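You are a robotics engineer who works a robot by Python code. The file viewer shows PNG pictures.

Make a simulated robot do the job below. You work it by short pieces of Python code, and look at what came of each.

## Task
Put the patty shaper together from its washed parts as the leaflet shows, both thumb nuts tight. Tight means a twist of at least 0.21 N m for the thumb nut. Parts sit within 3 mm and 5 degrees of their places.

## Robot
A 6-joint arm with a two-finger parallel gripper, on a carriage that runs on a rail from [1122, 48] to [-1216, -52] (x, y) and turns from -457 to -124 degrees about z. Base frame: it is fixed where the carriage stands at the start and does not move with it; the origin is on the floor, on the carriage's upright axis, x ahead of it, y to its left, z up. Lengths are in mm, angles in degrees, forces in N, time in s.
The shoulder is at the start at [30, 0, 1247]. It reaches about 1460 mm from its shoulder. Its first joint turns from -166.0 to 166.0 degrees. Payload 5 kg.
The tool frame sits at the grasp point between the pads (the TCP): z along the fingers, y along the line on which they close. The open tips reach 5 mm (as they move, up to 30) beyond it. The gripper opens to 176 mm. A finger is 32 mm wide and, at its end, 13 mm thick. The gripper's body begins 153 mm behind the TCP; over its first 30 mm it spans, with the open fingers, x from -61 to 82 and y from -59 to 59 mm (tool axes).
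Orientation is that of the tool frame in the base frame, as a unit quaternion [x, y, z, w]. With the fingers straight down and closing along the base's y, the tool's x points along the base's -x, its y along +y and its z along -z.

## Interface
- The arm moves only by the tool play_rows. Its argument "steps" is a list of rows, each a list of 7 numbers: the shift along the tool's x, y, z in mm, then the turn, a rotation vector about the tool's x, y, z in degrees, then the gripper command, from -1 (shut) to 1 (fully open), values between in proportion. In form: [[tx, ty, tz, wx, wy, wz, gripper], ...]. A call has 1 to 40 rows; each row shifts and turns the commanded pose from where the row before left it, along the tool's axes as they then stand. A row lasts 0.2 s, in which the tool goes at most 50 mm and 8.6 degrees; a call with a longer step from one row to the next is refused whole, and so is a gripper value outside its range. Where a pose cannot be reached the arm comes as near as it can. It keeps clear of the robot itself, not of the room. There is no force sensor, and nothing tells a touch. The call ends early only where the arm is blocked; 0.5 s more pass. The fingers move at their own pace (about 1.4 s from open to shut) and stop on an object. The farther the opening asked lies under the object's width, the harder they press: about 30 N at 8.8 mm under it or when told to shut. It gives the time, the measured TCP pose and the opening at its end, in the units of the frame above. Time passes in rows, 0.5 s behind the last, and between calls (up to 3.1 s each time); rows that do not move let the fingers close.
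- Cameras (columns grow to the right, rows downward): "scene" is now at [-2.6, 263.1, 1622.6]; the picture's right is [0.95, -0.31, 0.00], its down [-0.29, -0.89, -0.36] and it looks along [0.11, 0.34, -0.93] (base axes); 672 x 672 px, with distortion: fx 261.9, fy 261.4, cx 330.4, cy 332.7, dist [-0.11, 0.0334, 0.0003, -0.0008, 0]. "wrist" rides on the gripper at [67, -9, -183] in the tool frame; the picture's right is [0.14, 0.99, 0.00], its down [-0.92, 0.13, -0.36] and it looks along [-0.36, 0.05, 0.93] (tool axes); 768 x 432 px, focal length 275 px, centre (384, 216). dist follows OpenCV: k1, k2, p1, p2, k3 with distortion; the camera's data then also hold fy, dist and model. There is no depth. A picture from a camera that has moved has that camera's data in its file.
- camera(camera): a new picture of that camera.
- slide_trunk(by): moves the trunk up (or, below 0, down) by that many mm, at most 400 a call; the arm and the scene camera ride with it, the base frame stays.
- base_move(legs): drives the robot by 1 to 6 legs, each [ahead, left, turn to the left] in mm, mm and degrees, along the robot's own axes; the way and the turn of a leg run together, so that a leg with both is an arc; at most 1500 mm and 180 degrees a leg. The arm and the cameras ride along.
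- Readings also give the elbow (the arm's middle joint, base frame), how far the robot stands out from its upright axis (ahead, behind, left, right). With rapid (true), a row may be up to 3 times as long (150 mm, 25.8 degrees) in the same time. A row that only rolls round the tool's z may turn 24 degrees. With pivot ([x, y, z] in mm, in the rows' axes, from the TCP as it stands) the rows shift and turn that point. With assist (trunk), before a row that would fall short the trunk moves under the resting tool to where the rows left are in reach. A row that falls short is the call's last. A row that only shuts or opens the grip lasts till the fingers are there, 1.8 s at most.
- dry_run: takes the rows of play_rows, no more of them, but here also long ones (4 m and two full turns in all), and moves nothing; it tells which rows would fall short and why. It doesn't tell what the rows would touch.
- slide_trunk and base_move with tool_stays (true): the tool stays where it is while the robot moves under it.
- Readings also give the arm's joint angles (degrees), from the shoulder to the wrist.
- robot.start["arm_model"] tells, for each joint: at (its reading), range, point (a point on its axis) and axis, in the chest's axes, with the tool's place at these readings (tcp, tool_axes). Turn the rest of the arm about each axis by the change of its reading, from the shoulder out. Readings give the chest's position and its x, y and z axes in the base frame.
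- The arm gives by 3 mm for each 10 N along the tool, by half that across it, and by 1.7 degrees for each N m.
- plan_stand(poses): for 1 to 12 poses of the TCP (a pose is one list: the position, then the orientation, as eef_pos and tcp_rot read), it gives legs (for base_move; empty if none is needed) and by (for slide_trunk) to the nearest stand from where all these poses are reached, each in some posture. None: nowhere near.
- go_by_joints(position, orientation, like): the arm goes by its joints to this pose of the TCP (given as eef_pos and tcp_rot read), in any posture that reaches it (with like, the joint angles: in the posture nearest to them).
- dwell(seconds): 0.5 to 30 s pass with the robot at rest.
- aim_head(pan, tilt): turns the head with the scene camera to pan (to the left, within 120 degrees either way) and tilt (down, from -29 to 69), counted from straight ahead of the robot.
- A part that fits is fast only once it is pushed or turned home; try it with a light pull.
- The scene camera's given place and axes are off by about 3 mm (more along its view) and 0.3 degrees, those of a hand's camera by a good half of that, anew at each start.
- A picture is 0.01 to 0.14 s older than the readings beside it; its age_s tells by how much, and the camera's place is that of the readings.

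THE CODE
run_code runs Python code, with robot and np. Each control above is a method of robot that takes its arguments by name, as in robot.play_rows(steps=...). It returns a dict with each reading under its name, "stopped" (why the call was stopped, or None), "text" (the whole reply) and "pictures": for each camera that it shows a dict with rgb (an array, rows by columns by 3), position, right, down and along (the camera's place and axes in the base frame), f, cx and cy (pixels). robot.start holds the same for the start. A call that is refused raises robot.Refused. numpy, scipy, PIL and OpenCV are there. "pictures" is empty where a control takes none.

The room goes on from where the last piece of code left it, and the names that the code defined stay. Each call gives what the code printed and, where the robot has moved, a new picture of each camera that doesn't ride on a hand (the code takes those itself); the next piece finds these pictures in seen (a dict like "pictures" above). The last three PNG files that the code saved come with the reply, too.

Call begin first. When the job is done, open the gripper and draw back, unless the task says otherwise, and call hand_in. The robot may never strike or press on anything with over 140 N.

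Request:
begin()

```text
The code runs in /workdir/runs/start0.
clock: 0.0
eef_pos: [607.0, 309.3, 1221.4]
tcp_rot: [0.0, 1.0, -0.001, 0.0]
opening: 176.1
joint angles: [-28.2, 21.1, 0.0, 111.1, 0.0, 47.8, 28.2]
elbow: [272.5, 129.9, 1836.5]
trunk travel left (down, up): [-214.0, 136.0]
robot x, y, heading: [-0.5, -2.0, 0.0]
stands out: [1357.0, 1451.0, 429.0, 247.0]
chest position: [0.3, -0.3, 1248.0]
chest axes: [[1.0, 0.0, 0.0], [0.0, 1.0, 0.0], [0.0, 0.0, 1.0]]
head pan, tilt: [71.9, 68.8]
at 0 s; pictures: scene
```

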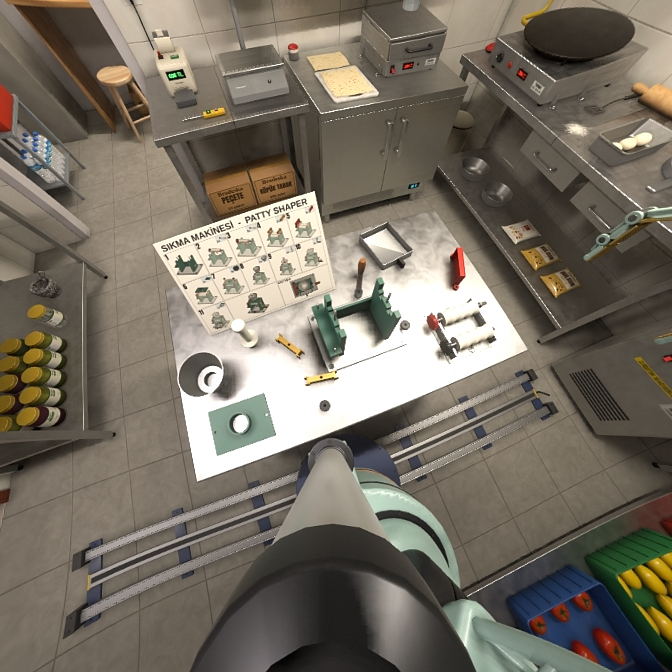

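```python
import json
from PIL import Image
s=robot.start
for k,v in s.items():
    if k!='pictures': print(k, v)
for k,p in s['pictures'].items():
    print(k,{a:b for a,b in p.items() if a!='rgb'})
r=robot.camera(camera='wrist')
print(r.keys())
p=r['pictures']['wrist']
print({a:b for a,b in p.items() if a!='rgb'})
Image.fromarray(p['rgb']).save('w.png')
im=Image.fromarray(s['pictures']['scene']['rgb'])
im.crop((140,170,540,490)).resize((1600,1280),Image.LANCZOS).save('s.png')
```

```text
stopped None
text clock: 0.0
eef_pos: [607.0, 309.3, 1221.4]
tcp_rot: [0.0, 1.0, -0.001, 0.0]
opening: 176.1
joint angles: [-28.2, 21.1, 0.0, 111.1, 0.0, 47.8, 28.2]
elbow: [272.5, 129.9, 1836.5]
trunk travel left (down, up): [-214.0, 136.0]
robot x, y, heading: [-0.5, -2.0, 0.0]
stands out: [1357.0, 1451.0, 429.0, 247.0]
chest position: [0.3, -0.3, 1248.0]
chest axes: [[1.0, 0.0, 0.0], [0.0, 1.0, 0.0], [0.0, 0.0, 1.0]]
head pan, tilt: [71.9, 68.8]
clock 0.0
eef_pos [607.0, 309.3, 1221.4]
tcp_rot [0.0, 1.0, -0.001, 0.0]
opening 176.1
joint angles [-28.2, 21.1, 0.0, 111.1, 0.0, 47.8, 28.2]
elbow [272.5, 129.9, 1836.5]
trunk travel left (down, up) [-214.0, 136.0]
robot x, y, heading [-0.5, -2.0, 0.0]
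stands out [1357.0, 1451.0, 429.0, 247.0]
chest position [0.3, -0.3, 1248.0]
chest axes [[1.0, 0.0, 0.0], [0.0, 1.0, 0.0], [0.0, 0.0, 1.0]]
head pan, tilt [71.9, 68.8]
arm_model {'at': [-28.19, 21.1, 0.0, 111.07, 0.0, 47.82, 28.18], 'range': [[-164.0, 164.0], [-84.0, 118.0], [0.0, 0.0], [2.0, 147.0], [-164.0, 164.0], [-115.0, 115.0], [-172.0, 172.0]], 'point': [[30.0, 0.0, -178.0], [30.0, 0.0, 0.0], [91.9, 33.2, 181.8], [273.2, 130.3, 589.8], [398.1, 197.3, 522.1], [607.1, 309.3, 307.3], [607.1, 309.3, 237.3]], 'axis': [[0.0, 0.0, -1.0], [-0.4724, 0.8814, 0.0], [0.0, 0.0, 0.0], [-0.4724, 0.8814, 0.0], [0.6532, 0.35, -0.6714], [-0.4724, 0.8814, 0.0], [0.0, 0.0, -1.0]], 'slides': [False, False, False, False, False, False, False], 'tcp': [607.1, 309.2, -25.7], 'tool_axes': [[-1.0, -0.0001, 0.0], [-0.0001, 1.0, 0.0], [0.0, 0.0, -1.0]]}
scene {'position': array([  -2.6,  263.1, 1622.6]), 'right': array([ 0.9503, -0.3112,  0.    ]), 'down': array([-0.2901, -0.8858, -0.3624]), 'along': array([ 0.1128,  0.3444, -0.932 ]), 'f': 261.9, 'cx': 330.4, 'cy': 332.7, 'fy': 261.4, 'dist': array([-0.11  ,  0.0334,  0.0003, -0.0008,  0.    ]), 'model': 'radial', 'age_s': 0.038}
wrist {'position': array([ 540.1,  299.9, 1405.3]), 'right': array([-1.373e-01,  9.905e-01, -5.000e-04]), 'down': array([0.9236, 0.1282, 0.3614]), 'along': array([ 0.358 ,  0.0492, -0.9324]), 'f': 275.4, 'cx': 384.0, 'cy': 216.0, 'age_s': 0.048}
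dict_keys(['stopped', 'text', 'taken', 'pictures'])
{'position': array([ 540.1,  299.9, 1405.3]), 'right': array([-1.373e-01,  9.905e-01, -5.000e-04]), 'down': array([0.9236, 0.1282, 0.3614]), 'along': array([ 0.358 ,  0.0492, -0.9324]), 'f': 275.4, 'cx': 384.0, 'cy': 216.0, 'age_s': 0.048}
at 0 s; pictures: w.png, s.png
```

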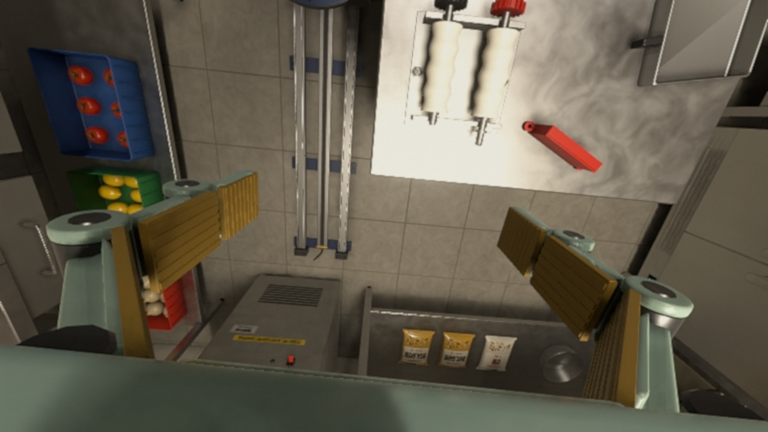

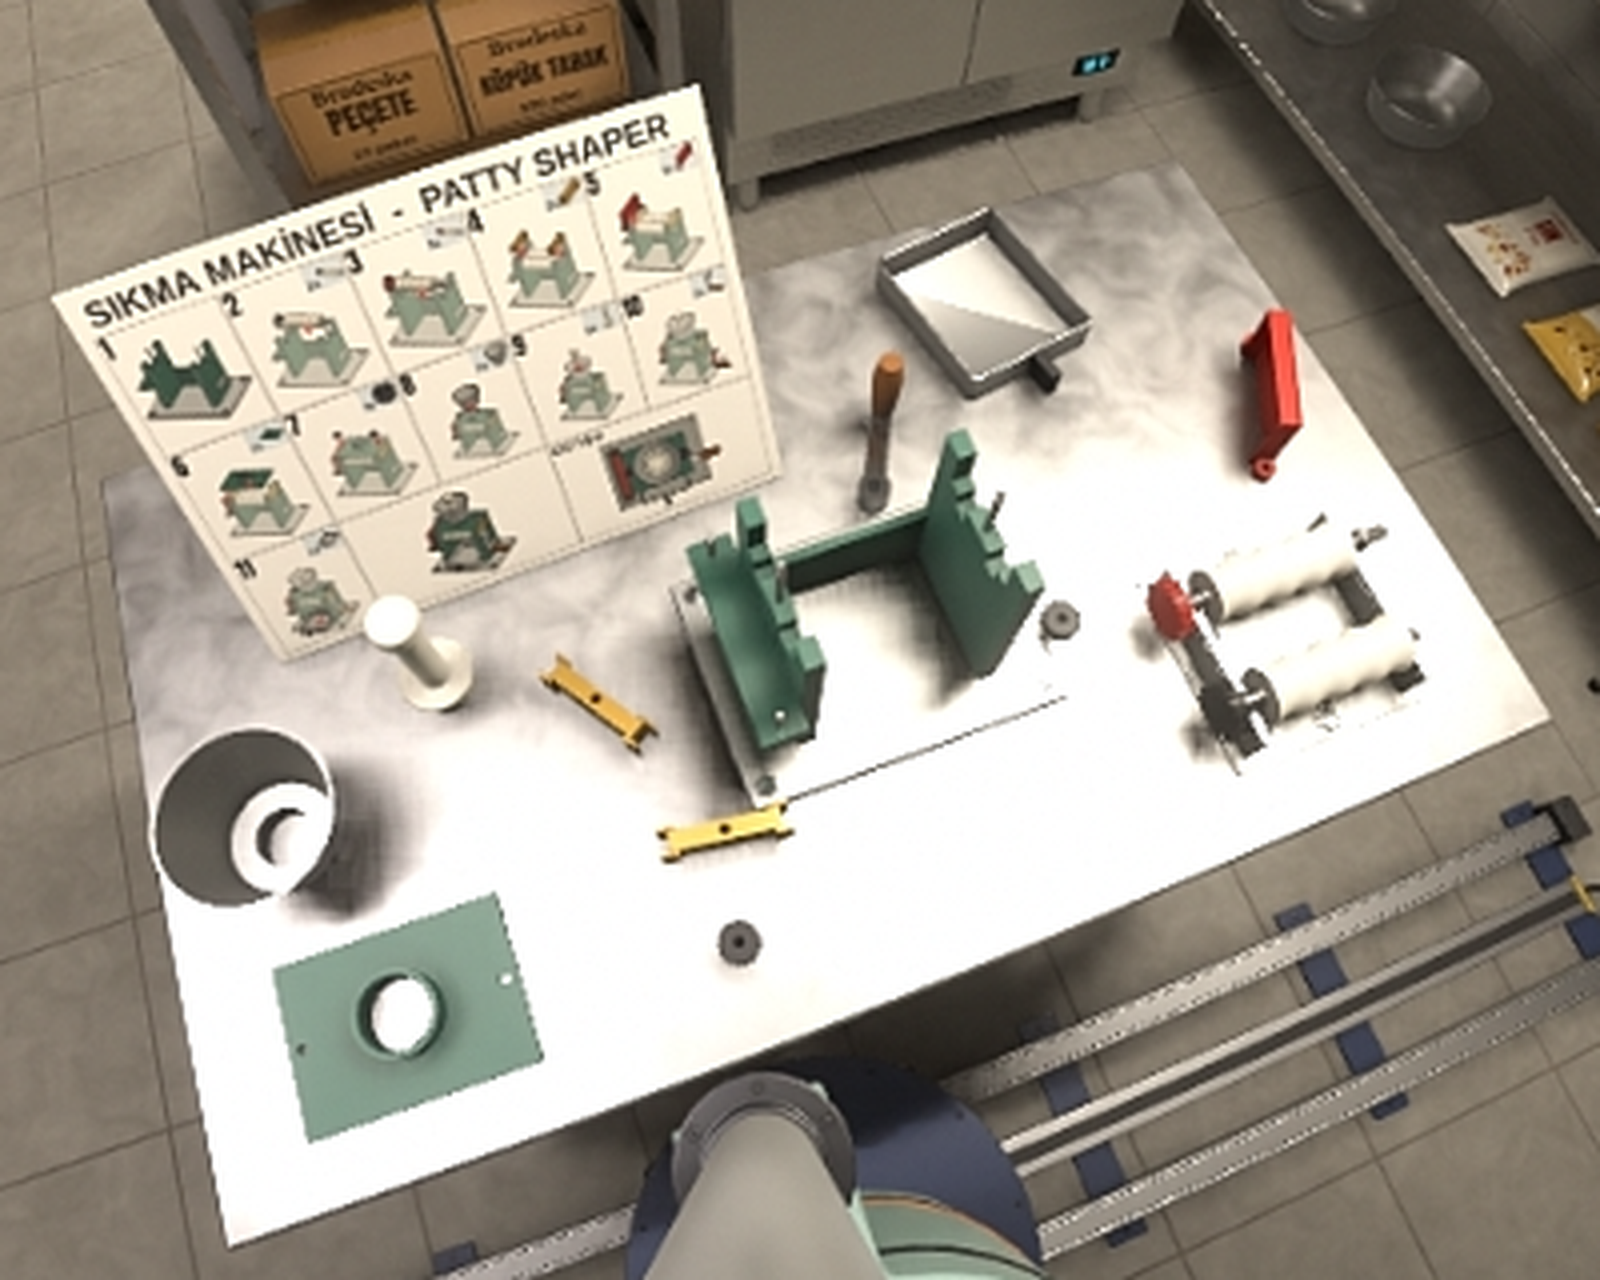

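```python
import cv2, time
from scipy.spatial.transform import Rotation as Rot
np.set_printoptions(precision=1,suppress=True,linewidth=160)
def ray(p,u,v):
    if 'dist' in p and p.get('dist') is not None:
        K=np.array([[p['f'],0,p['cx']],[0,p.get('fy',p['f']),p['cy']],[0,0,1]])
        q=cv2.undistortPointsIter(np.array([[[u,v]]],float),K,np.array(p['dist'],float),None,None,(3,100,1e-9))[0,0]
    else:
        q=[(u-p['cx'])/p['f'],(v-p['cy'])/p['f']]
    d=np.array(p['right'])*q[0]+np.array(p['down'])*q[1]+np.array(p['along'])
    return np.array(p['position'],float),d/np.linalg.norm(d)
def onz(p,u,v,z):
    o,d=ray(p,u,v); return o+d*(z-o[2])/d[2]
def onplane(p,u,v,p0,n):
    o,d=ray(p,u,v); n=np.array(n,float); return o+d*((np.array(p0)-o)@n)/(d@n)
def proj(p,X):
    X=np.atleast_2d(np.array(X,float))-p['position']
    x=X@p['right']/(X@p['along']); y=X@p['down']/(X@p['along'])
    if 'dist' in p and p.get('dist') is not None:
        k1,k2,p1,p2,k3=p['dist']; r2=x*x+y*y; g=1+k1*r2+k2*r2*r2+k3*r2**3
        x,y=x*g+2*p1*x*y+p2*(r2+2*x*x), y*g+p1*(r2+2*y*y)+2*p2*x*y
    return np.stack([x*p['f']+p['cx'],y*p.get('fy',p['f'])+p['cy']],1)
def tri(obs):
    A=np.zeros((3,3));b=np.zeros(3)
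    rs=[ray(*o) for o in obs]
    for o,d in rs:
        M=np.eye(3)-np.outer(d,d);A+=M;b+=M@o
    X=np.linalg.solve(A,b)
    return X,[round(float(np.linalg.norm(np.cross(X-o,d))),1) for o,d in rs]
S0=robot.start['pictures']['scene'];W0=p
print(tri([(S0,527,349.5),(W0,371,173)]))
print(tri([(S0,456,286.5),(W0,528,126)]))
print(tri([(S0,436,211),(W0,768,40)]))
for nm,(u,v) in dict(c1=(527,349.5),c2=(197,481),c3=(166,290),c4=(436,211),lb1=(211,335),lb2=(335,289),ring=(240,424),nut=(325,405.5),y1=(321,377),y2=(289,344.5),hop=(210,380),tamp=(249,339),crank=(359,293),tray=(386,245),red=(457,270),roll=(462,330),nut2=(405,325),fr=(355,330)).items():
    print(nm,onz(S0,u,v,850))
```

```text
(array([656.8, 290.8, 881.2]), [0.2, 0.2])
(array([532.6, 558.4, 891.8]), [1.6, 1.6])
(array([ 428.9,  677.9, 1105. ]), [20.0, 20.0])
c1 [684.6 292.2 850. ]
c2 [-388.2  249.6  850. ]
c3 [-411.3  884.2  850. ]
c4 [665.  920.7 850. ]
lb1 [-277.2  660.8  850. ]
lb2 [155.5 695.4 850. ]
ring [-240.8  363.   850. ]
nut [  6.1 339.4 850. ]
y1 [ 20.2 422.5 850. ]
y2 [-44.1 551.2 850. ]
hop [-303.3  515.7  850. ]
tamp [-160.7  608.5  850. ]
crank [227.6 655.6 850. ]
tray [396.4 817.2 850. ]
red [602.4 637.8 850. ]
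roll [502.9 423.7 850. ]
nut2 [328.5 499.  850. ]
fr [168.2 533.  850. ]
at 0 s; pictures: none, as the robot has not moved
```

```python
ST={'r':robot.start,'g':1.0}
def upd(r):
    if 'eef_pos' in r: ST['r']=r
    return r
def P(): return np.array(ST['r']['eef_pos'],float)
def Rm(): return Rot.from_quat(ST['r']['tcp_rot']).as_matrix()
def g_of(w): return float(np.clip(w/88.0-1,-1,1))
def Rz(a): return Rot.from_euler('z',a,degrees=True).as_matrix()
def Rx(a): return Rot.from_euler('x',a,degrees=True).as_matrix()
def Ry(a): return Rot.from_euler('y',a,degrees=True).as_matrix()
RD=np.diag([-1.,1,-1])
def down(yaw,pitch=0,roll=0):
    # yaw 0: tool x along -x (camera on the -x side), pitch>0: fingers lean toward base +x (before yaw)
    return Rz(yaw)@Ry(-pitch)@Rx(roll)@RD
def mkrows(p0,R0,p1,R1,g,step=35,astep=6):
    rv=Rot.from_matrix(R0.T@R1).as_rotvec()
    n=int(max(1,np.ceil(np.linalg.norm(p1-p0)/step),np.ceil(np.degrees(np.linalg.norm(rv))/astep)))
    rows=[];R=R0
    for i in range(n):
        t=R.T@((p1-p0)/n); rows.append([*map(float,t),*map(float,np.degrees(rv/n)),g]); R=R@Rot.from_rotvec(rv/n).as_matrix()
    return rows
def brief(r):
    print('t',r['clock'],'p',r['eef_pos'],'q',r['tcp_rot'],'open',r['opening'],'j',r['joint angles'],'STOP:'+str(r['stopped']) if r['stopped'] else '')
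def play(rows,**k):
    for i in range(0,len(rows),40):
        r=upd(robot.play_rows(steps=rows[i:i+40],**k))
        if r['stopped']: print(r['text']); break
    return r
def go(p=None,R=None,step=35,astep=6,quiet=False,**k):
    p=P() if p is None else np.array(p,float); R=Rm() if R is None else R
    r=play(mkrows(P(),Rm(),p,R,ST['g'],step,astep),**k)
    if not quiet: brief(r)
    return r
def dry(p,R):
    r=robot.dry_run(steps=mkrows(P(),Rm(),np.array(p,float),R,ST['g'],45,8)); print(r['text']); return r
PICS={}
def snap(name,cam='wrist',save=True,scale=2):
    p=robot.camera(camera=cam)['pictures'][cam]; p['tcp']=P(); p['R']=Rm(); PICS[name]=p
    if save:
        im=Image.fromarray(p['rgb']); im.resize((im.width*scale,im.height*scale),Image.BICUBIC).save(name+'.png')
    return p
r=go(P()+[0,0,100]); print(r['text']); print(r['pictures'].keys())
r=upd(robot.base_move(legs=[[0,0,60]],tool_stays=True)); print(r['text'])
```

```text
t 1.1 p [609.0, 306.2, 1320.1] q [0.001, 1.0, 0.001, 0.001] open 176.1 j [-27.9, 16.6, 0.0, 104.6, 0.0, 58.6, 27.9] 
clock: 1.1
eef_pos: [609.0, 306.2, 1320.1]
tcp_rot: [0.001, 1.0, 0.001, 0.001]
opening: 176.1
joint angles: [-27.9, 16.6, 0.0, 104.6, 0.0, 58.6, 27.9]
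elbow: [234.6, 108.2, 1857.0]
joints allow a turn about the tool's z of: [140.0, -200.0]
trunk travel left (down, up): [-214.0, 136.0]
robot x, y, heading: [-0.5, -2.0, 0.0]
stands out: [1357.0, 1451.0, 427.0, 247.0]
chest position: [0.5, -0.3, 1248.0]
chest axes: [[1.0, 0.0, -0.0001], [0.0, 1.0, 0.0], [0.0001, 0.0, 1.0]]
head pan, tilt: [71.9, 68.8]
dict_keys([])
clock: 9.9
eef_pos: [613.8, 297.4, 1319.2]
tcp_rot: [0.006, 1.0, 0.001, -0.001]
opening: 176.1
joint angles: [34.8, 16.9, 0.0, 104.2, 0.2, 59.0, 24.9]
elbow: [224.5, 120.2, 1856.8]
trunk travel left (down, up): [-214.0, 136.0]
robot x, y, heading: [1.6, -0.4, 58.8]
stands out: [856.0, 908.0, 1283.0, 1204.0]
chest position: [0.4, -0.4, 1248.0]
chest axes: [[0.5137, 0.858, 0.0], [-0.858, 0.5137, 0.0], [0.0, 0.0, 1.0]]
head pan, tilt: [71.9, 68.8]
at 10 s; pictures: scene
```

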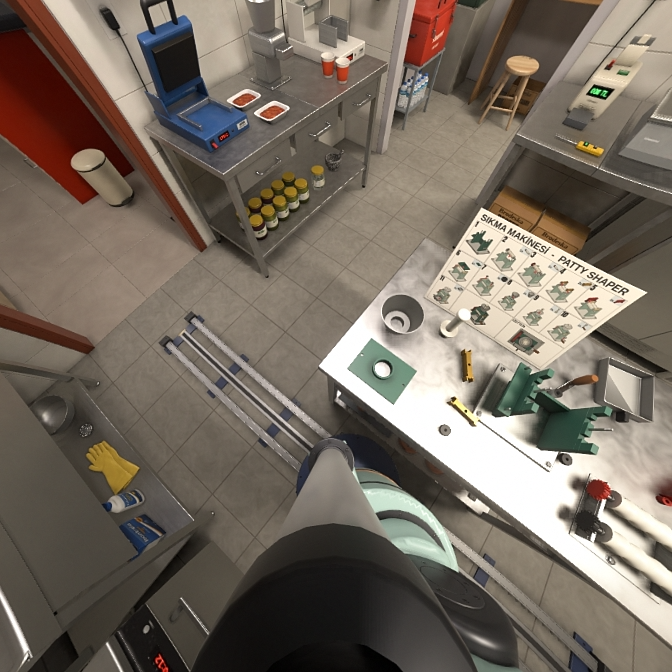

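```python
S1=seen['scene']
for a,b in [((153,244),(478,206)),((314,191),(647,292)),((211,335),(425,295)),((335,289),(537,370)),((197,481),(320,365)),((166,290),(426,239))]:
    print(tri([(S0,*a),(S1,*b)]))
r=upd(robot.aim_head(pan=0,tilt=60)); brief(r)
```

```text
(array([-293.3,  817.7, 1123.3]), [2.0, 2.0])
(array([ 137.5,  828.3, 1144.9]), [0.9, 0.9])
(array([-266.7,  645.9,  886.8]), [4.1, 4.1])
(array([153.9, 690.2, 858.6]), [0.4, 0.4])
(array([-370.4,  251.9,  888.3]), [2.0, 2.0])
(array([-393.6,  857.3,  882.3]), [0.8, 0.8])
t 11.7 p [613.6, 297.5, 1319.2] q [0.006, 1.0, 0.001, 0.0] open 176.1 j [34.8, 16.9, 0.0, 104.2, 0.1, 59.0, 24.9]
at 12 s; pictures: scene
```

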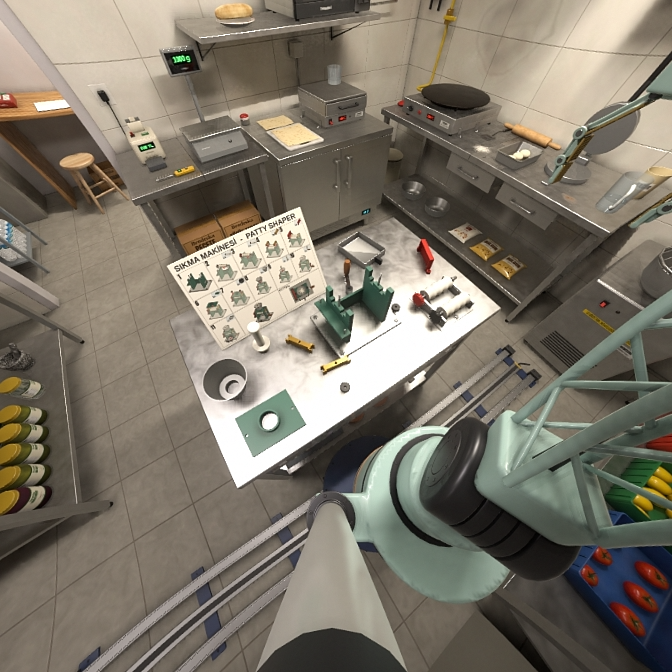

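```python
S2=seen['scene']
for nm,a,b in [('tamp',(238,326),(253,327)),('crank',(362,262),(346.5,262)),('frameL',(327,296),(329,288)),('frameR',(380,279),(369,267)),('red',(459,249),(423,240))]:
    print(nm,tri([(S0,*a),(S2,*b)]))
dry([300,500,1320],down(90,20))
```

```text
tamp (array([-148. ,  580. , 1013.5]), [1.0, 1.0])
crank (array([242.6, 701.4, 958.2]), [0.9, 0.9])
frameL (array([  91.4,  573. , 1042.1]), [2.0, 2.0])
frameR (array([ 234.6,  574.8, 1050.7]), [1.1, 1.1])
red (array([573.6, 661.1, 949.5]), [0.5, 0.5])
every row is in reach
at 12 s; pictures: scene
```

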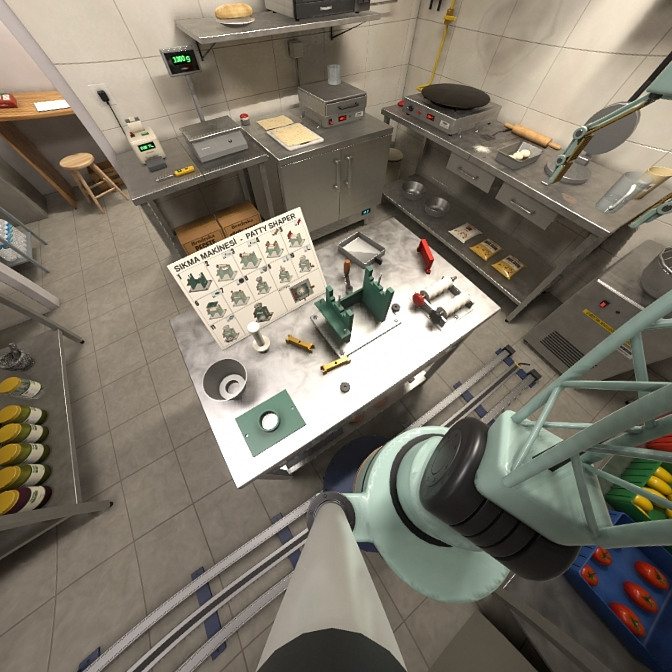

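```python
go([300,550,1300],down(90,20))
go([-50,660,1150],down(90,32))
p=snap('a1')
print(ST['r']['text'])
```

```text
t 15.9 p [302.0, 549.0, 1300.8] q [0.698, -0.694, -0.123, -0.122] open 176.1 j [4.0, 6.3, 0.0, 124.7, 20.4, 34.2, -50.6] 
t 18.5 p [114.6, 608.3, 1222.1] q [0.689, -0.689, -0.161, -0.157] open 176.1 j [-18.0, 8.8, 0.0, 136.6, 33.2, 10.8, -44.4] 
clock: 18.5
eef_pos: [114.6, 608.3, 1222.1]
tcp_rot: [0.689, -0.689, -0.161, -0.157]
opening: 176.1
joint angles: [-18.0, 8.8, 0.0, 136.6, 33.2, 10.8, -44.4]
elbow: [47.9, 163.9, 1881.7]
out of reach, approached as far as the arm can: row 7 (row 7: the arm would meet the robot's body; short by 23.0 mm and 1.0 degrees)
joints allow a turn about the tool's z of: [220.0, -130.0]
trunk travel left (down, up): [-214.0, 136.0]
robot x, y, heading: [1.6, -0.4, 58.8]
stands out: [856.0, 908.0, 1283.0, 1204.0]
chest position: [0.2, -0.2, 1248.0]
chest axes: [[0.5136, 0.858, 0.0], [-0.858, 0.5136, -0.0001], [-0.0001, 0.0001, 1.0]]
head pan, tilt: [0.0, 60.0]
at 18 s; pictures: scene, a1.png
```

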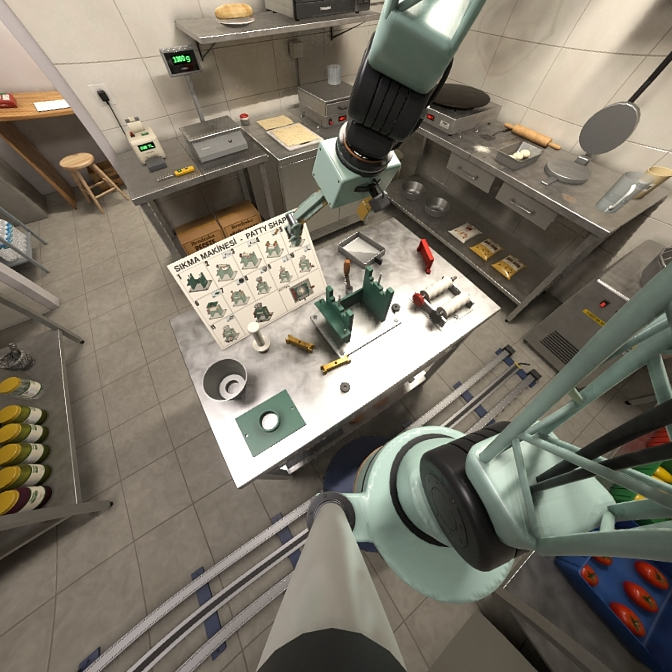

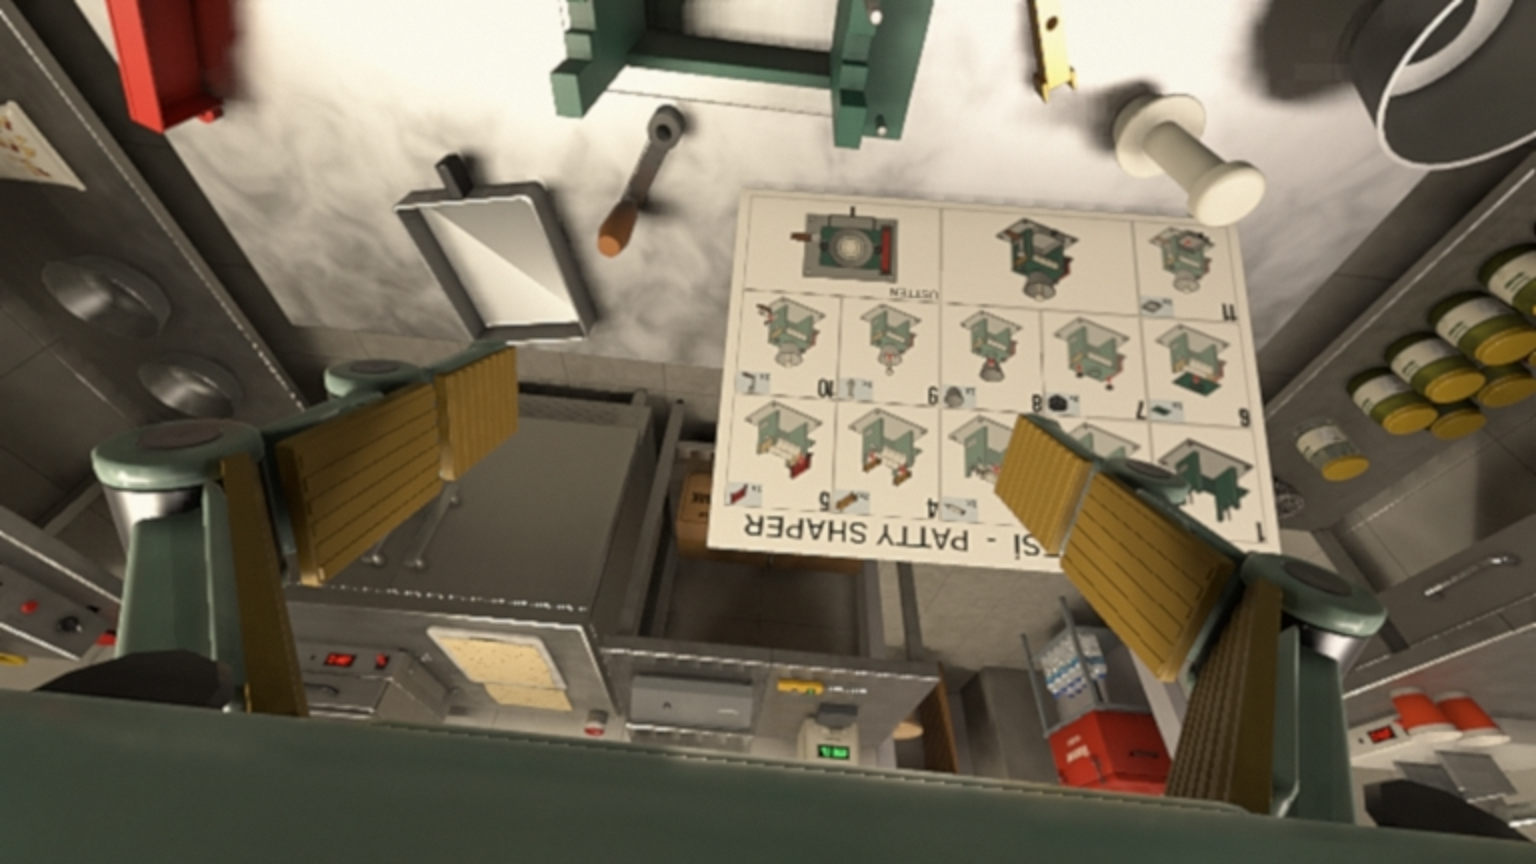

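```python
def play(rows,**k):
    for i in range(0,len(rows),40):
        r=upd(robot.play_rows(steps=rows[i:i+40],**k))
        if r['stopped'] or 'out of reach' in r['text'] or 'short' in r['text'] or 'block' in r['text']:
            print('!!',r['stopped'],[l for l in r['text'].split('\n') if 'reach' in l or 'short' in l or 'block' in l]); ST['bad']=True; return r
    ST['bad']=False
    return r
def base_to(x,h,stay=True):
    bx,by,bh=ST['r']['robot x, y, heading']
    y=-2+ (x+47)*100/2338
    d=Rz(-bh)[:2,:2]@np.array([x-bx,y-by])
    legs=[]
    if abs(x-bx)>3: legs.append([float(d[0]),float(d[1]),0])
    if abs(h-bh)>0.5: legs.append([0,0,float(h-bh)])
    r=upd(robot.base_move(legs=legs,tool_stays=stay)); brief(r); print(r['robot x, y, heading']); return r
base_to(-400,58.8)
dry([-60,660,1130],down(90,32))
```

```text
t 27.2 p [108.3, 610.6, 1221.4] q [-0.688, 0.689, 0.161, 0.161] open 176.1 j [17.0, 24.4, 0.0, 110.4, 37.6, 32.5, -77.6] 
[-405.4, -15.2, 59.2]
every row is in reach
at 27 s; pictures: scene
```

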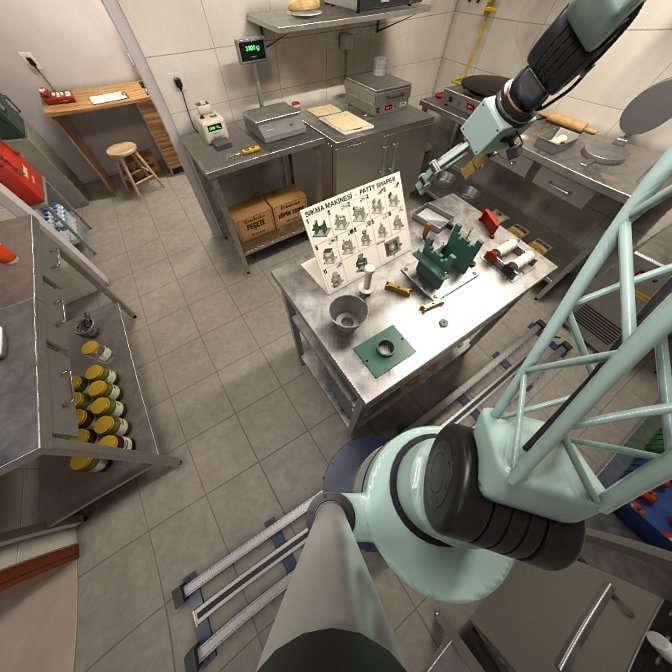

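```python
A1=PICS['a1']
go([-60,680,1120],down(90,32))
p=snap('a2')
Image.fromarray(p['rgb']).rotate(180).resize((1920,1080),Image.BICUBIC).save('a2.png')
```

```text
t 29.0 p [-59.9, 678.9, 1120.5] q [-0.68, 0.68, 0.194, 0.194] open 176.1 j [3.1, 27.7, 0.0, 125.4, 91.1, 17.0, -120.7]
at 29 s; pictures: scene, a2.png
```

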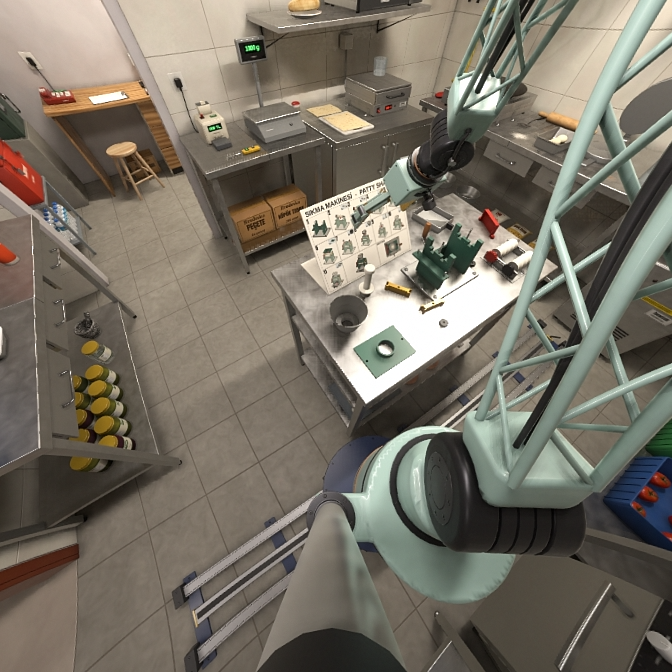

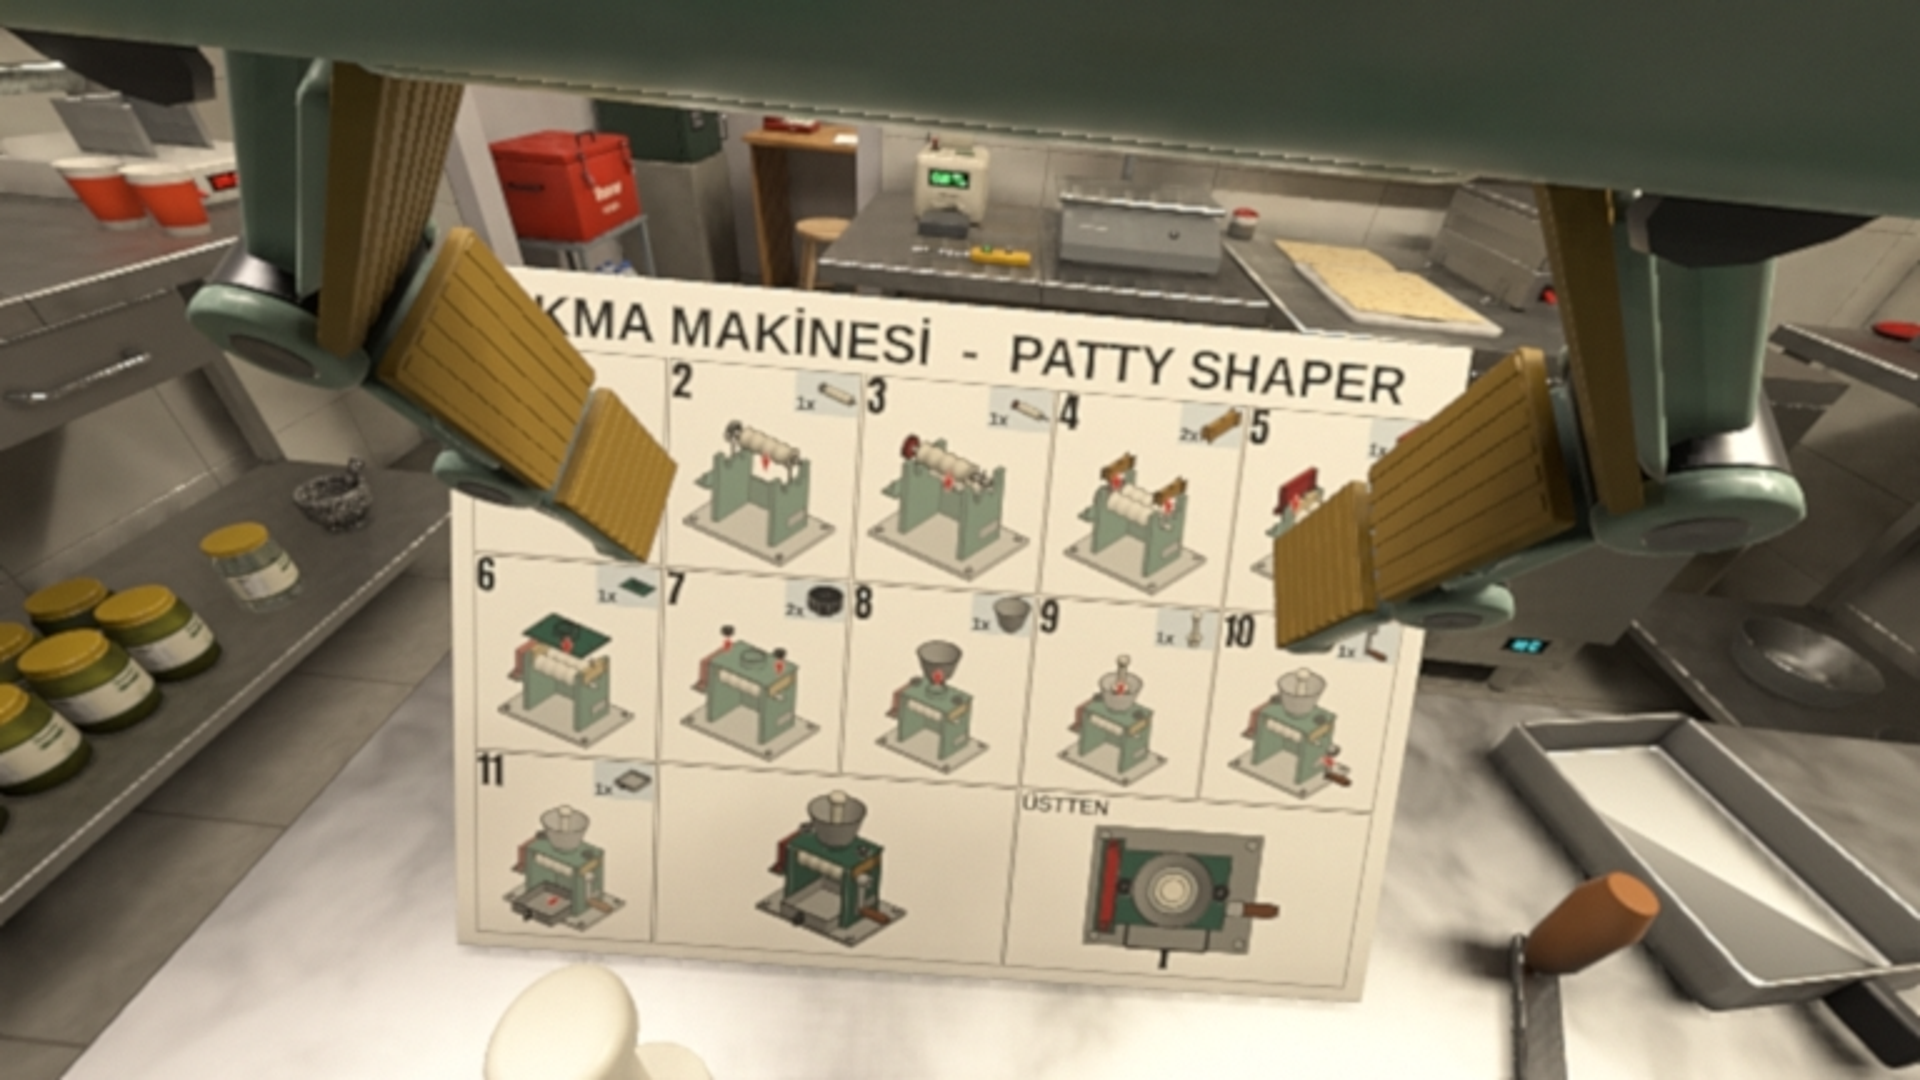

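```python
A2=PICS['a2']
def r180(u,v,s=2.5): return (767-( (u+.5)/s-.5), 431-((v+.5)/s-.5))
def s2(u,v,s=2): return ((u+.5)/s-.5,(v+.5)/s-.5)
pts=[]
for a,b in [((707,547),(1470,348)),((741,192),(1361,1002)),((941,303),(1019,788)),((1138,317),(657,762)),((836,402),(1224,609))]:
    X,e=tri([(A1,*s2(*a)),(A2,*r180(*b))]); print(X,e); pts.append(X)
pts=np.array(pts); c=pts.mean(0); n=np.linalg.svd(pts-c)[2][2]; n=n*np.sign(n[2]); print(c,n*100,(pts-c)@n)
LC,LN=c,n
for q in [(458,944),(1361,1002),(1470,348),(760,480),(950,500),(1130,520),(1300,520),(1300,720),(830,870),(1170,890)]: print(q,onplane(A2,*r180(*q),LC,LN))
```

```text
[ 135.2  824.1 1147.6] [0.3, 0.3]
[146.4 675.1 890.5] [1.9, 1.9]
[-25.7 705.4 971.5] [0.3, 0.3]
[-187.9  695.5  966.5] [0.4, 0.4]
[  51.3  756.8 1047.3] [0.9, 0.9]
[  23.9  731.4 1004.7] [  6.3 -86.2  50.3] [-1.1 -1.1  2.6 -1.6  1.2]
(458, 944) [-272.5  639.6  884.6]
(1361, 1002) [146.3 673.3 889.8]
(1470, 348) [ 134.7  822.8 1147.7]
(760, 480) [-152.2  762.  1079.5]
(950, 500) [ -71.3  767.1 1077.9]
(1130, 520) [   5.9  771.7 1076.1]
(1300, 520) [  77.7  780.  1081.3]
(1300, 720) [  93.6  736.7 1005.1]
(830, 870) [-105.6  677.6  928.7]
(1170, 890) [ 49.3 690.6 931.5]
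at 29 s; pictures: none, as the robot has not moved
```

```python
LU=np.cross([0,0,1],LN); LU/=np.linalg.norm(LU); LV=np.cross(LN,LU); print(LU*100,LV*100)
L0=np.array([-272.5,639.6,884.6])
def ortho(p,O,U,V,u0,u1,v0,v1,s):
    us=np.arange(u0,u1,1/s); vs=np.arange(v1,v0,-1/s)
    uu,vv=np.meshgrid(us,vs); X=np.array(O)+uu[...,None]*np.array(U)+vv[...,None]*np.array(V)
    q=proj(p,X.reshape(-1,3)).reshape(*uu.shape,2).astype(np.float32)
    return cv2.remap(p['rgb'],q[...,0],q[...,1],cv2.INTER_LANCZOS4)
for i,u in enumerate([290,130]):
    go(L0+LU*u+LV*190+LN*42,down(94,38))
    p=snap('l%d'%i,save=False)
    Image.fromarray(ortho(p,L0,LU,LV,u-135,u+135,0,270,5.5)).save('l%d.png'%i)
```

```text
[99.7  7.3 -0. ] [-3.7 50.1 86.4]
t 30.1 p [11.3, 719.3, 1069.1] q [0.693, -0.644, -0.24, -0.22] open 176.1 j [8.9, 36.7, 0.0, 119.0, 100.1, 26.0, -138.4] 
t 31.5 p [-146.9, 708.5, 1068.5] q [0.689, -0.647, -0.234, -0.227] open 176.1 j [-3.5, 32.5, 0.0, 131.8, 134.4, 25.4, -162.6]
at 31 s; pictures: scene, l0.png, l1.png
```

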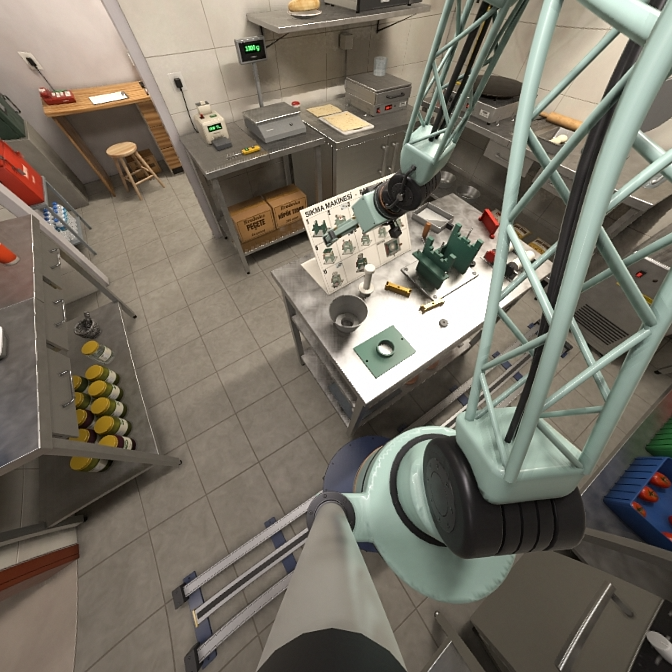

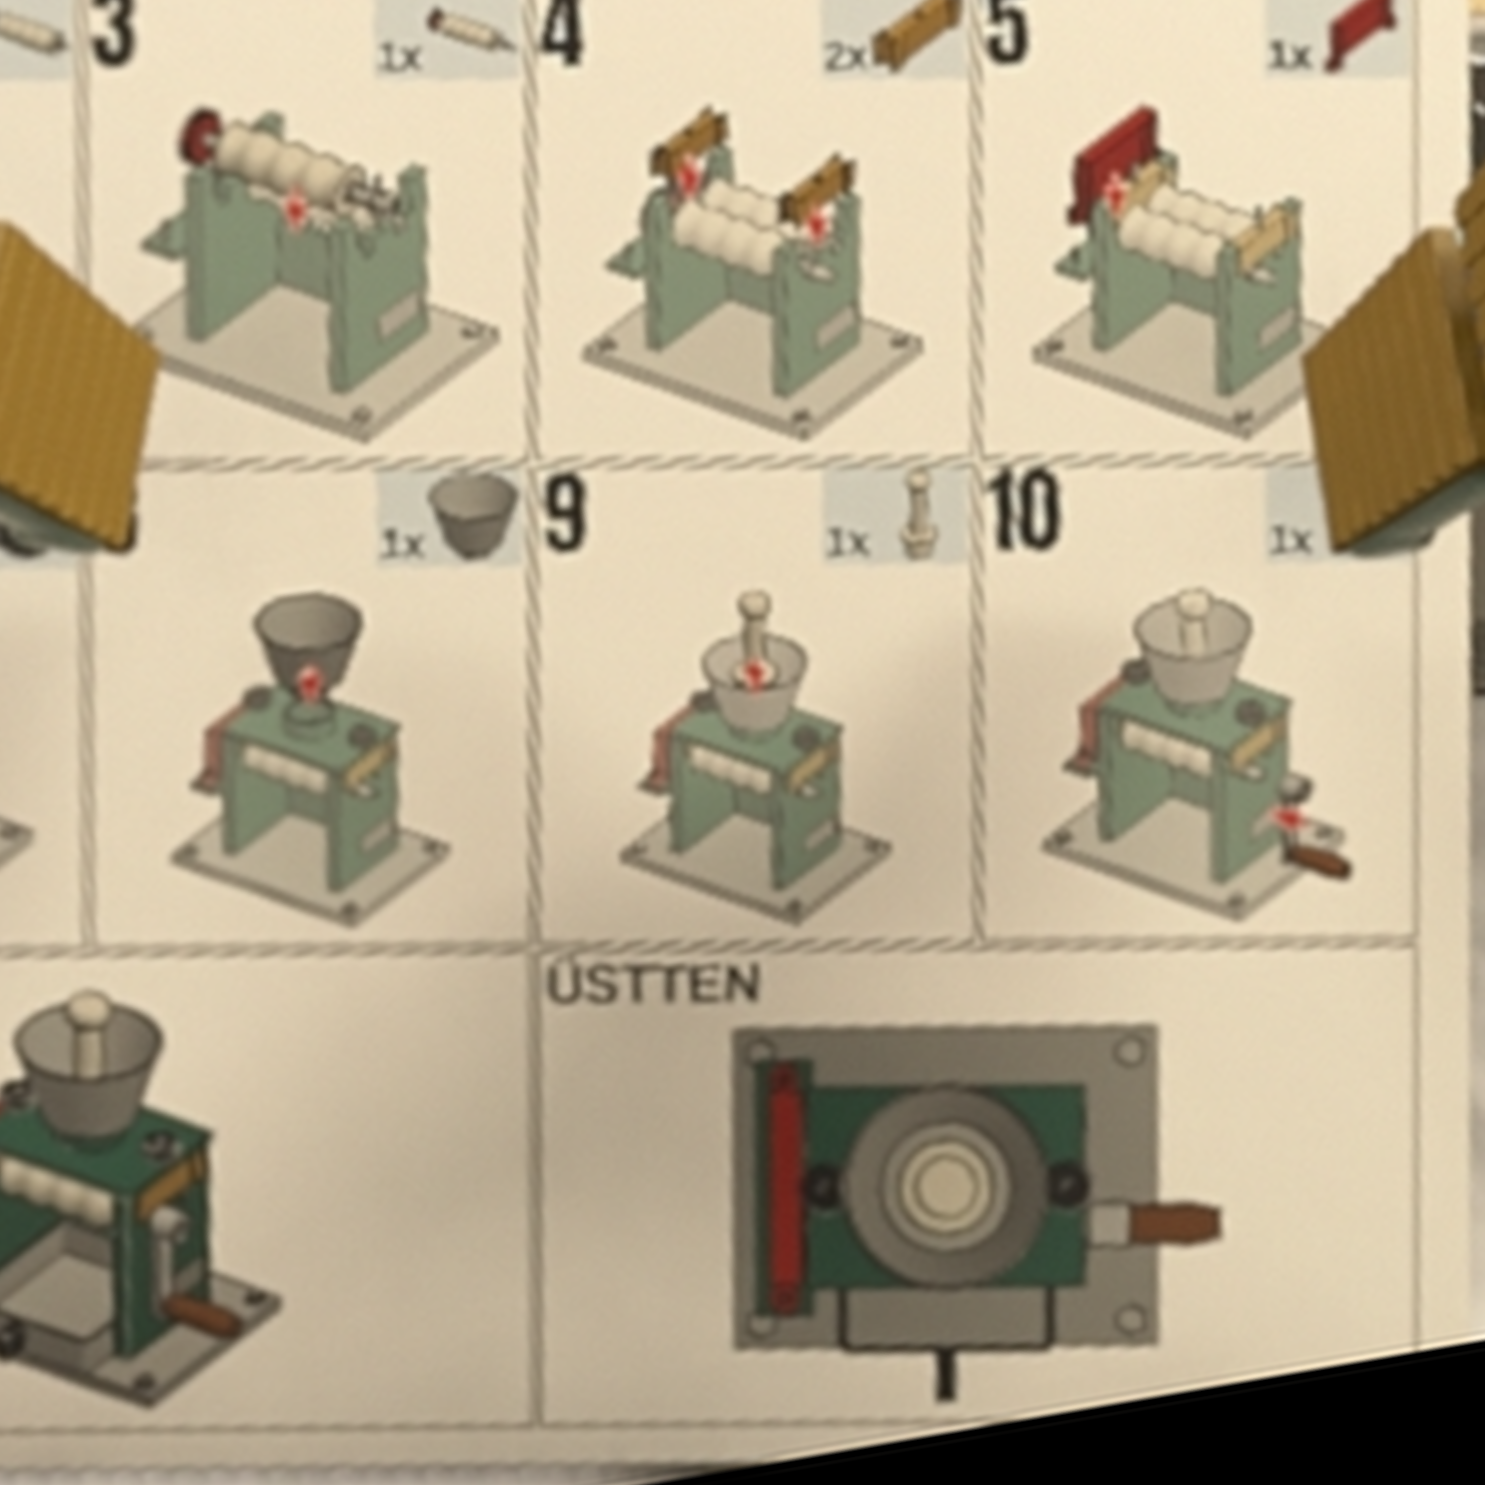

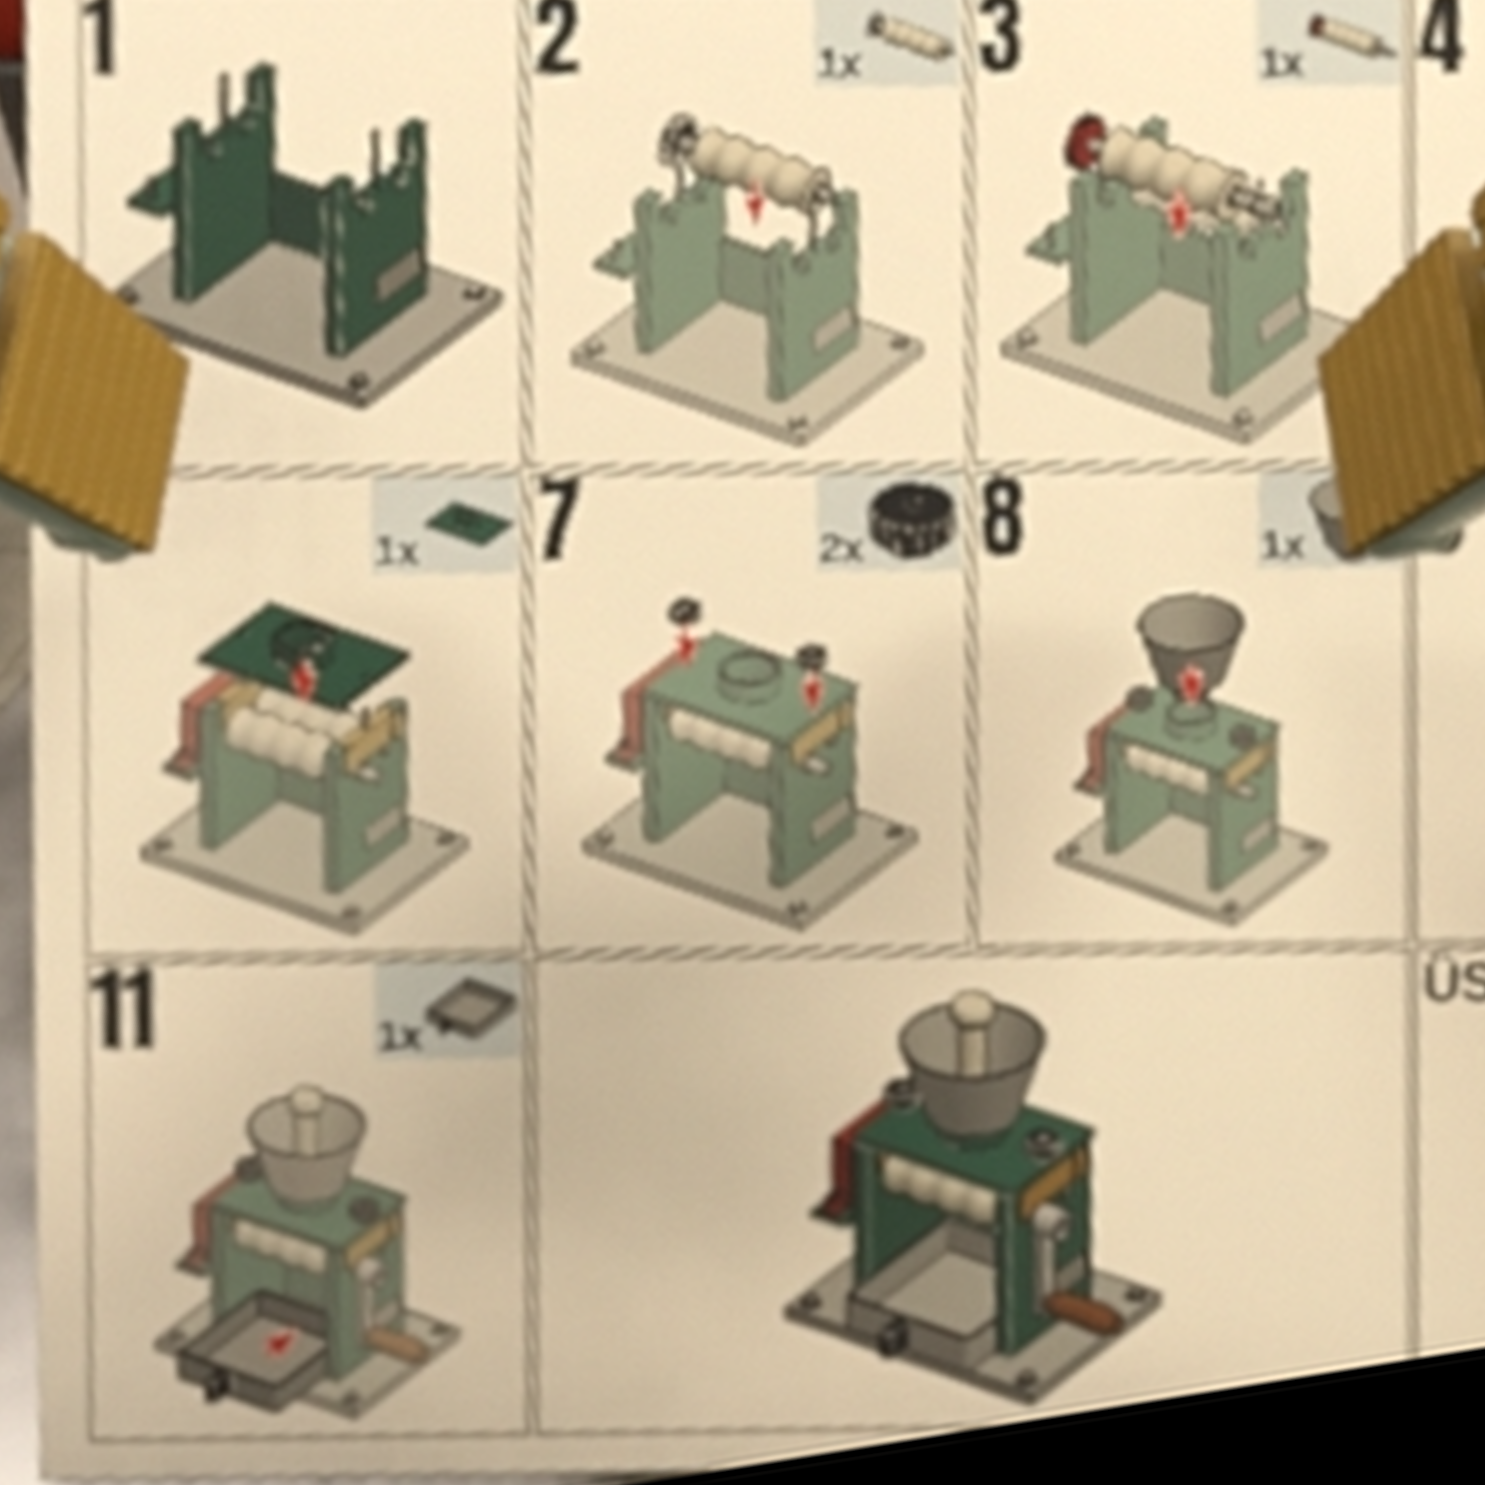

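```python
go(P()+LN*110)
go([0,560,1200],down(90,10))
base_to(-200,58.8)
go([165,560,1110],down(90,-10))
p=snap('f1')
print(ST['r']['text'])
```

```text
t 32.8 p [-137.5, 616.0, 1124.5] q [0.689, -0.646, -0.237, -0.227] open 175.3 j [2.8, 23.8, 0.0, 139.7, 124.5, 26.8, -158.5] 
t 35.0 p [-0.1, 560.8, 1200.2] q [0.705, -0.704, -0.062, -0.058] open 175.9 j [7.7, 21.0, 0.0, 115.3, 10.5, 36.5, -46.4] 
t 40.0 p [2.7, 560.4, 1200.9] q [0.705, -0.704, -0.061, -0.061] open 175.9 j [-9.9, 13.4, 0.0, 128.2, 7.0, 29.5, -26.8] 
[-199.3, -9.4, 59.3]
t 41.7 p [165.2, 560.0, 1107.4] q [-0.704, 0.705, -0.059, -0.064] open 175.9 j [-0.5, 31.0, 0.0, 111.3, -6.6, 46.7, -25.4] 
clock: 41.7
eef_pos: [165.2, 560.0, 1107.4]
tcp_rot: [-0.704, 0.705, -0.059, -0.064]
opening: 175.9
joint angles: [-0.5, 31.0, 0.0, 111.3, -6.6, 46.7, -25.4]
elbow: [4.4, 339.3, 1780.8]
joints allow a turn about the tool's z of: [190.0, -140.0]
trunk travel left (down, up): [-214.0, 136.0]
robot x, y, heading: [-199.3, -9.4, 59.3]
stands out: [962.0, 795.0, 1118.0, 1373.0]
chest position: [-199.7, -7.8, 1246.9]
chest axes: [[0.5107, 0.8598, 0.0001], [-0.8598, 0.5107, -0.0001], [-0.0001, 0.0, 1.0]]
head pan, tilt: [0.0, 60.0]
at 42 s; pictures: scene, f1.png
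```

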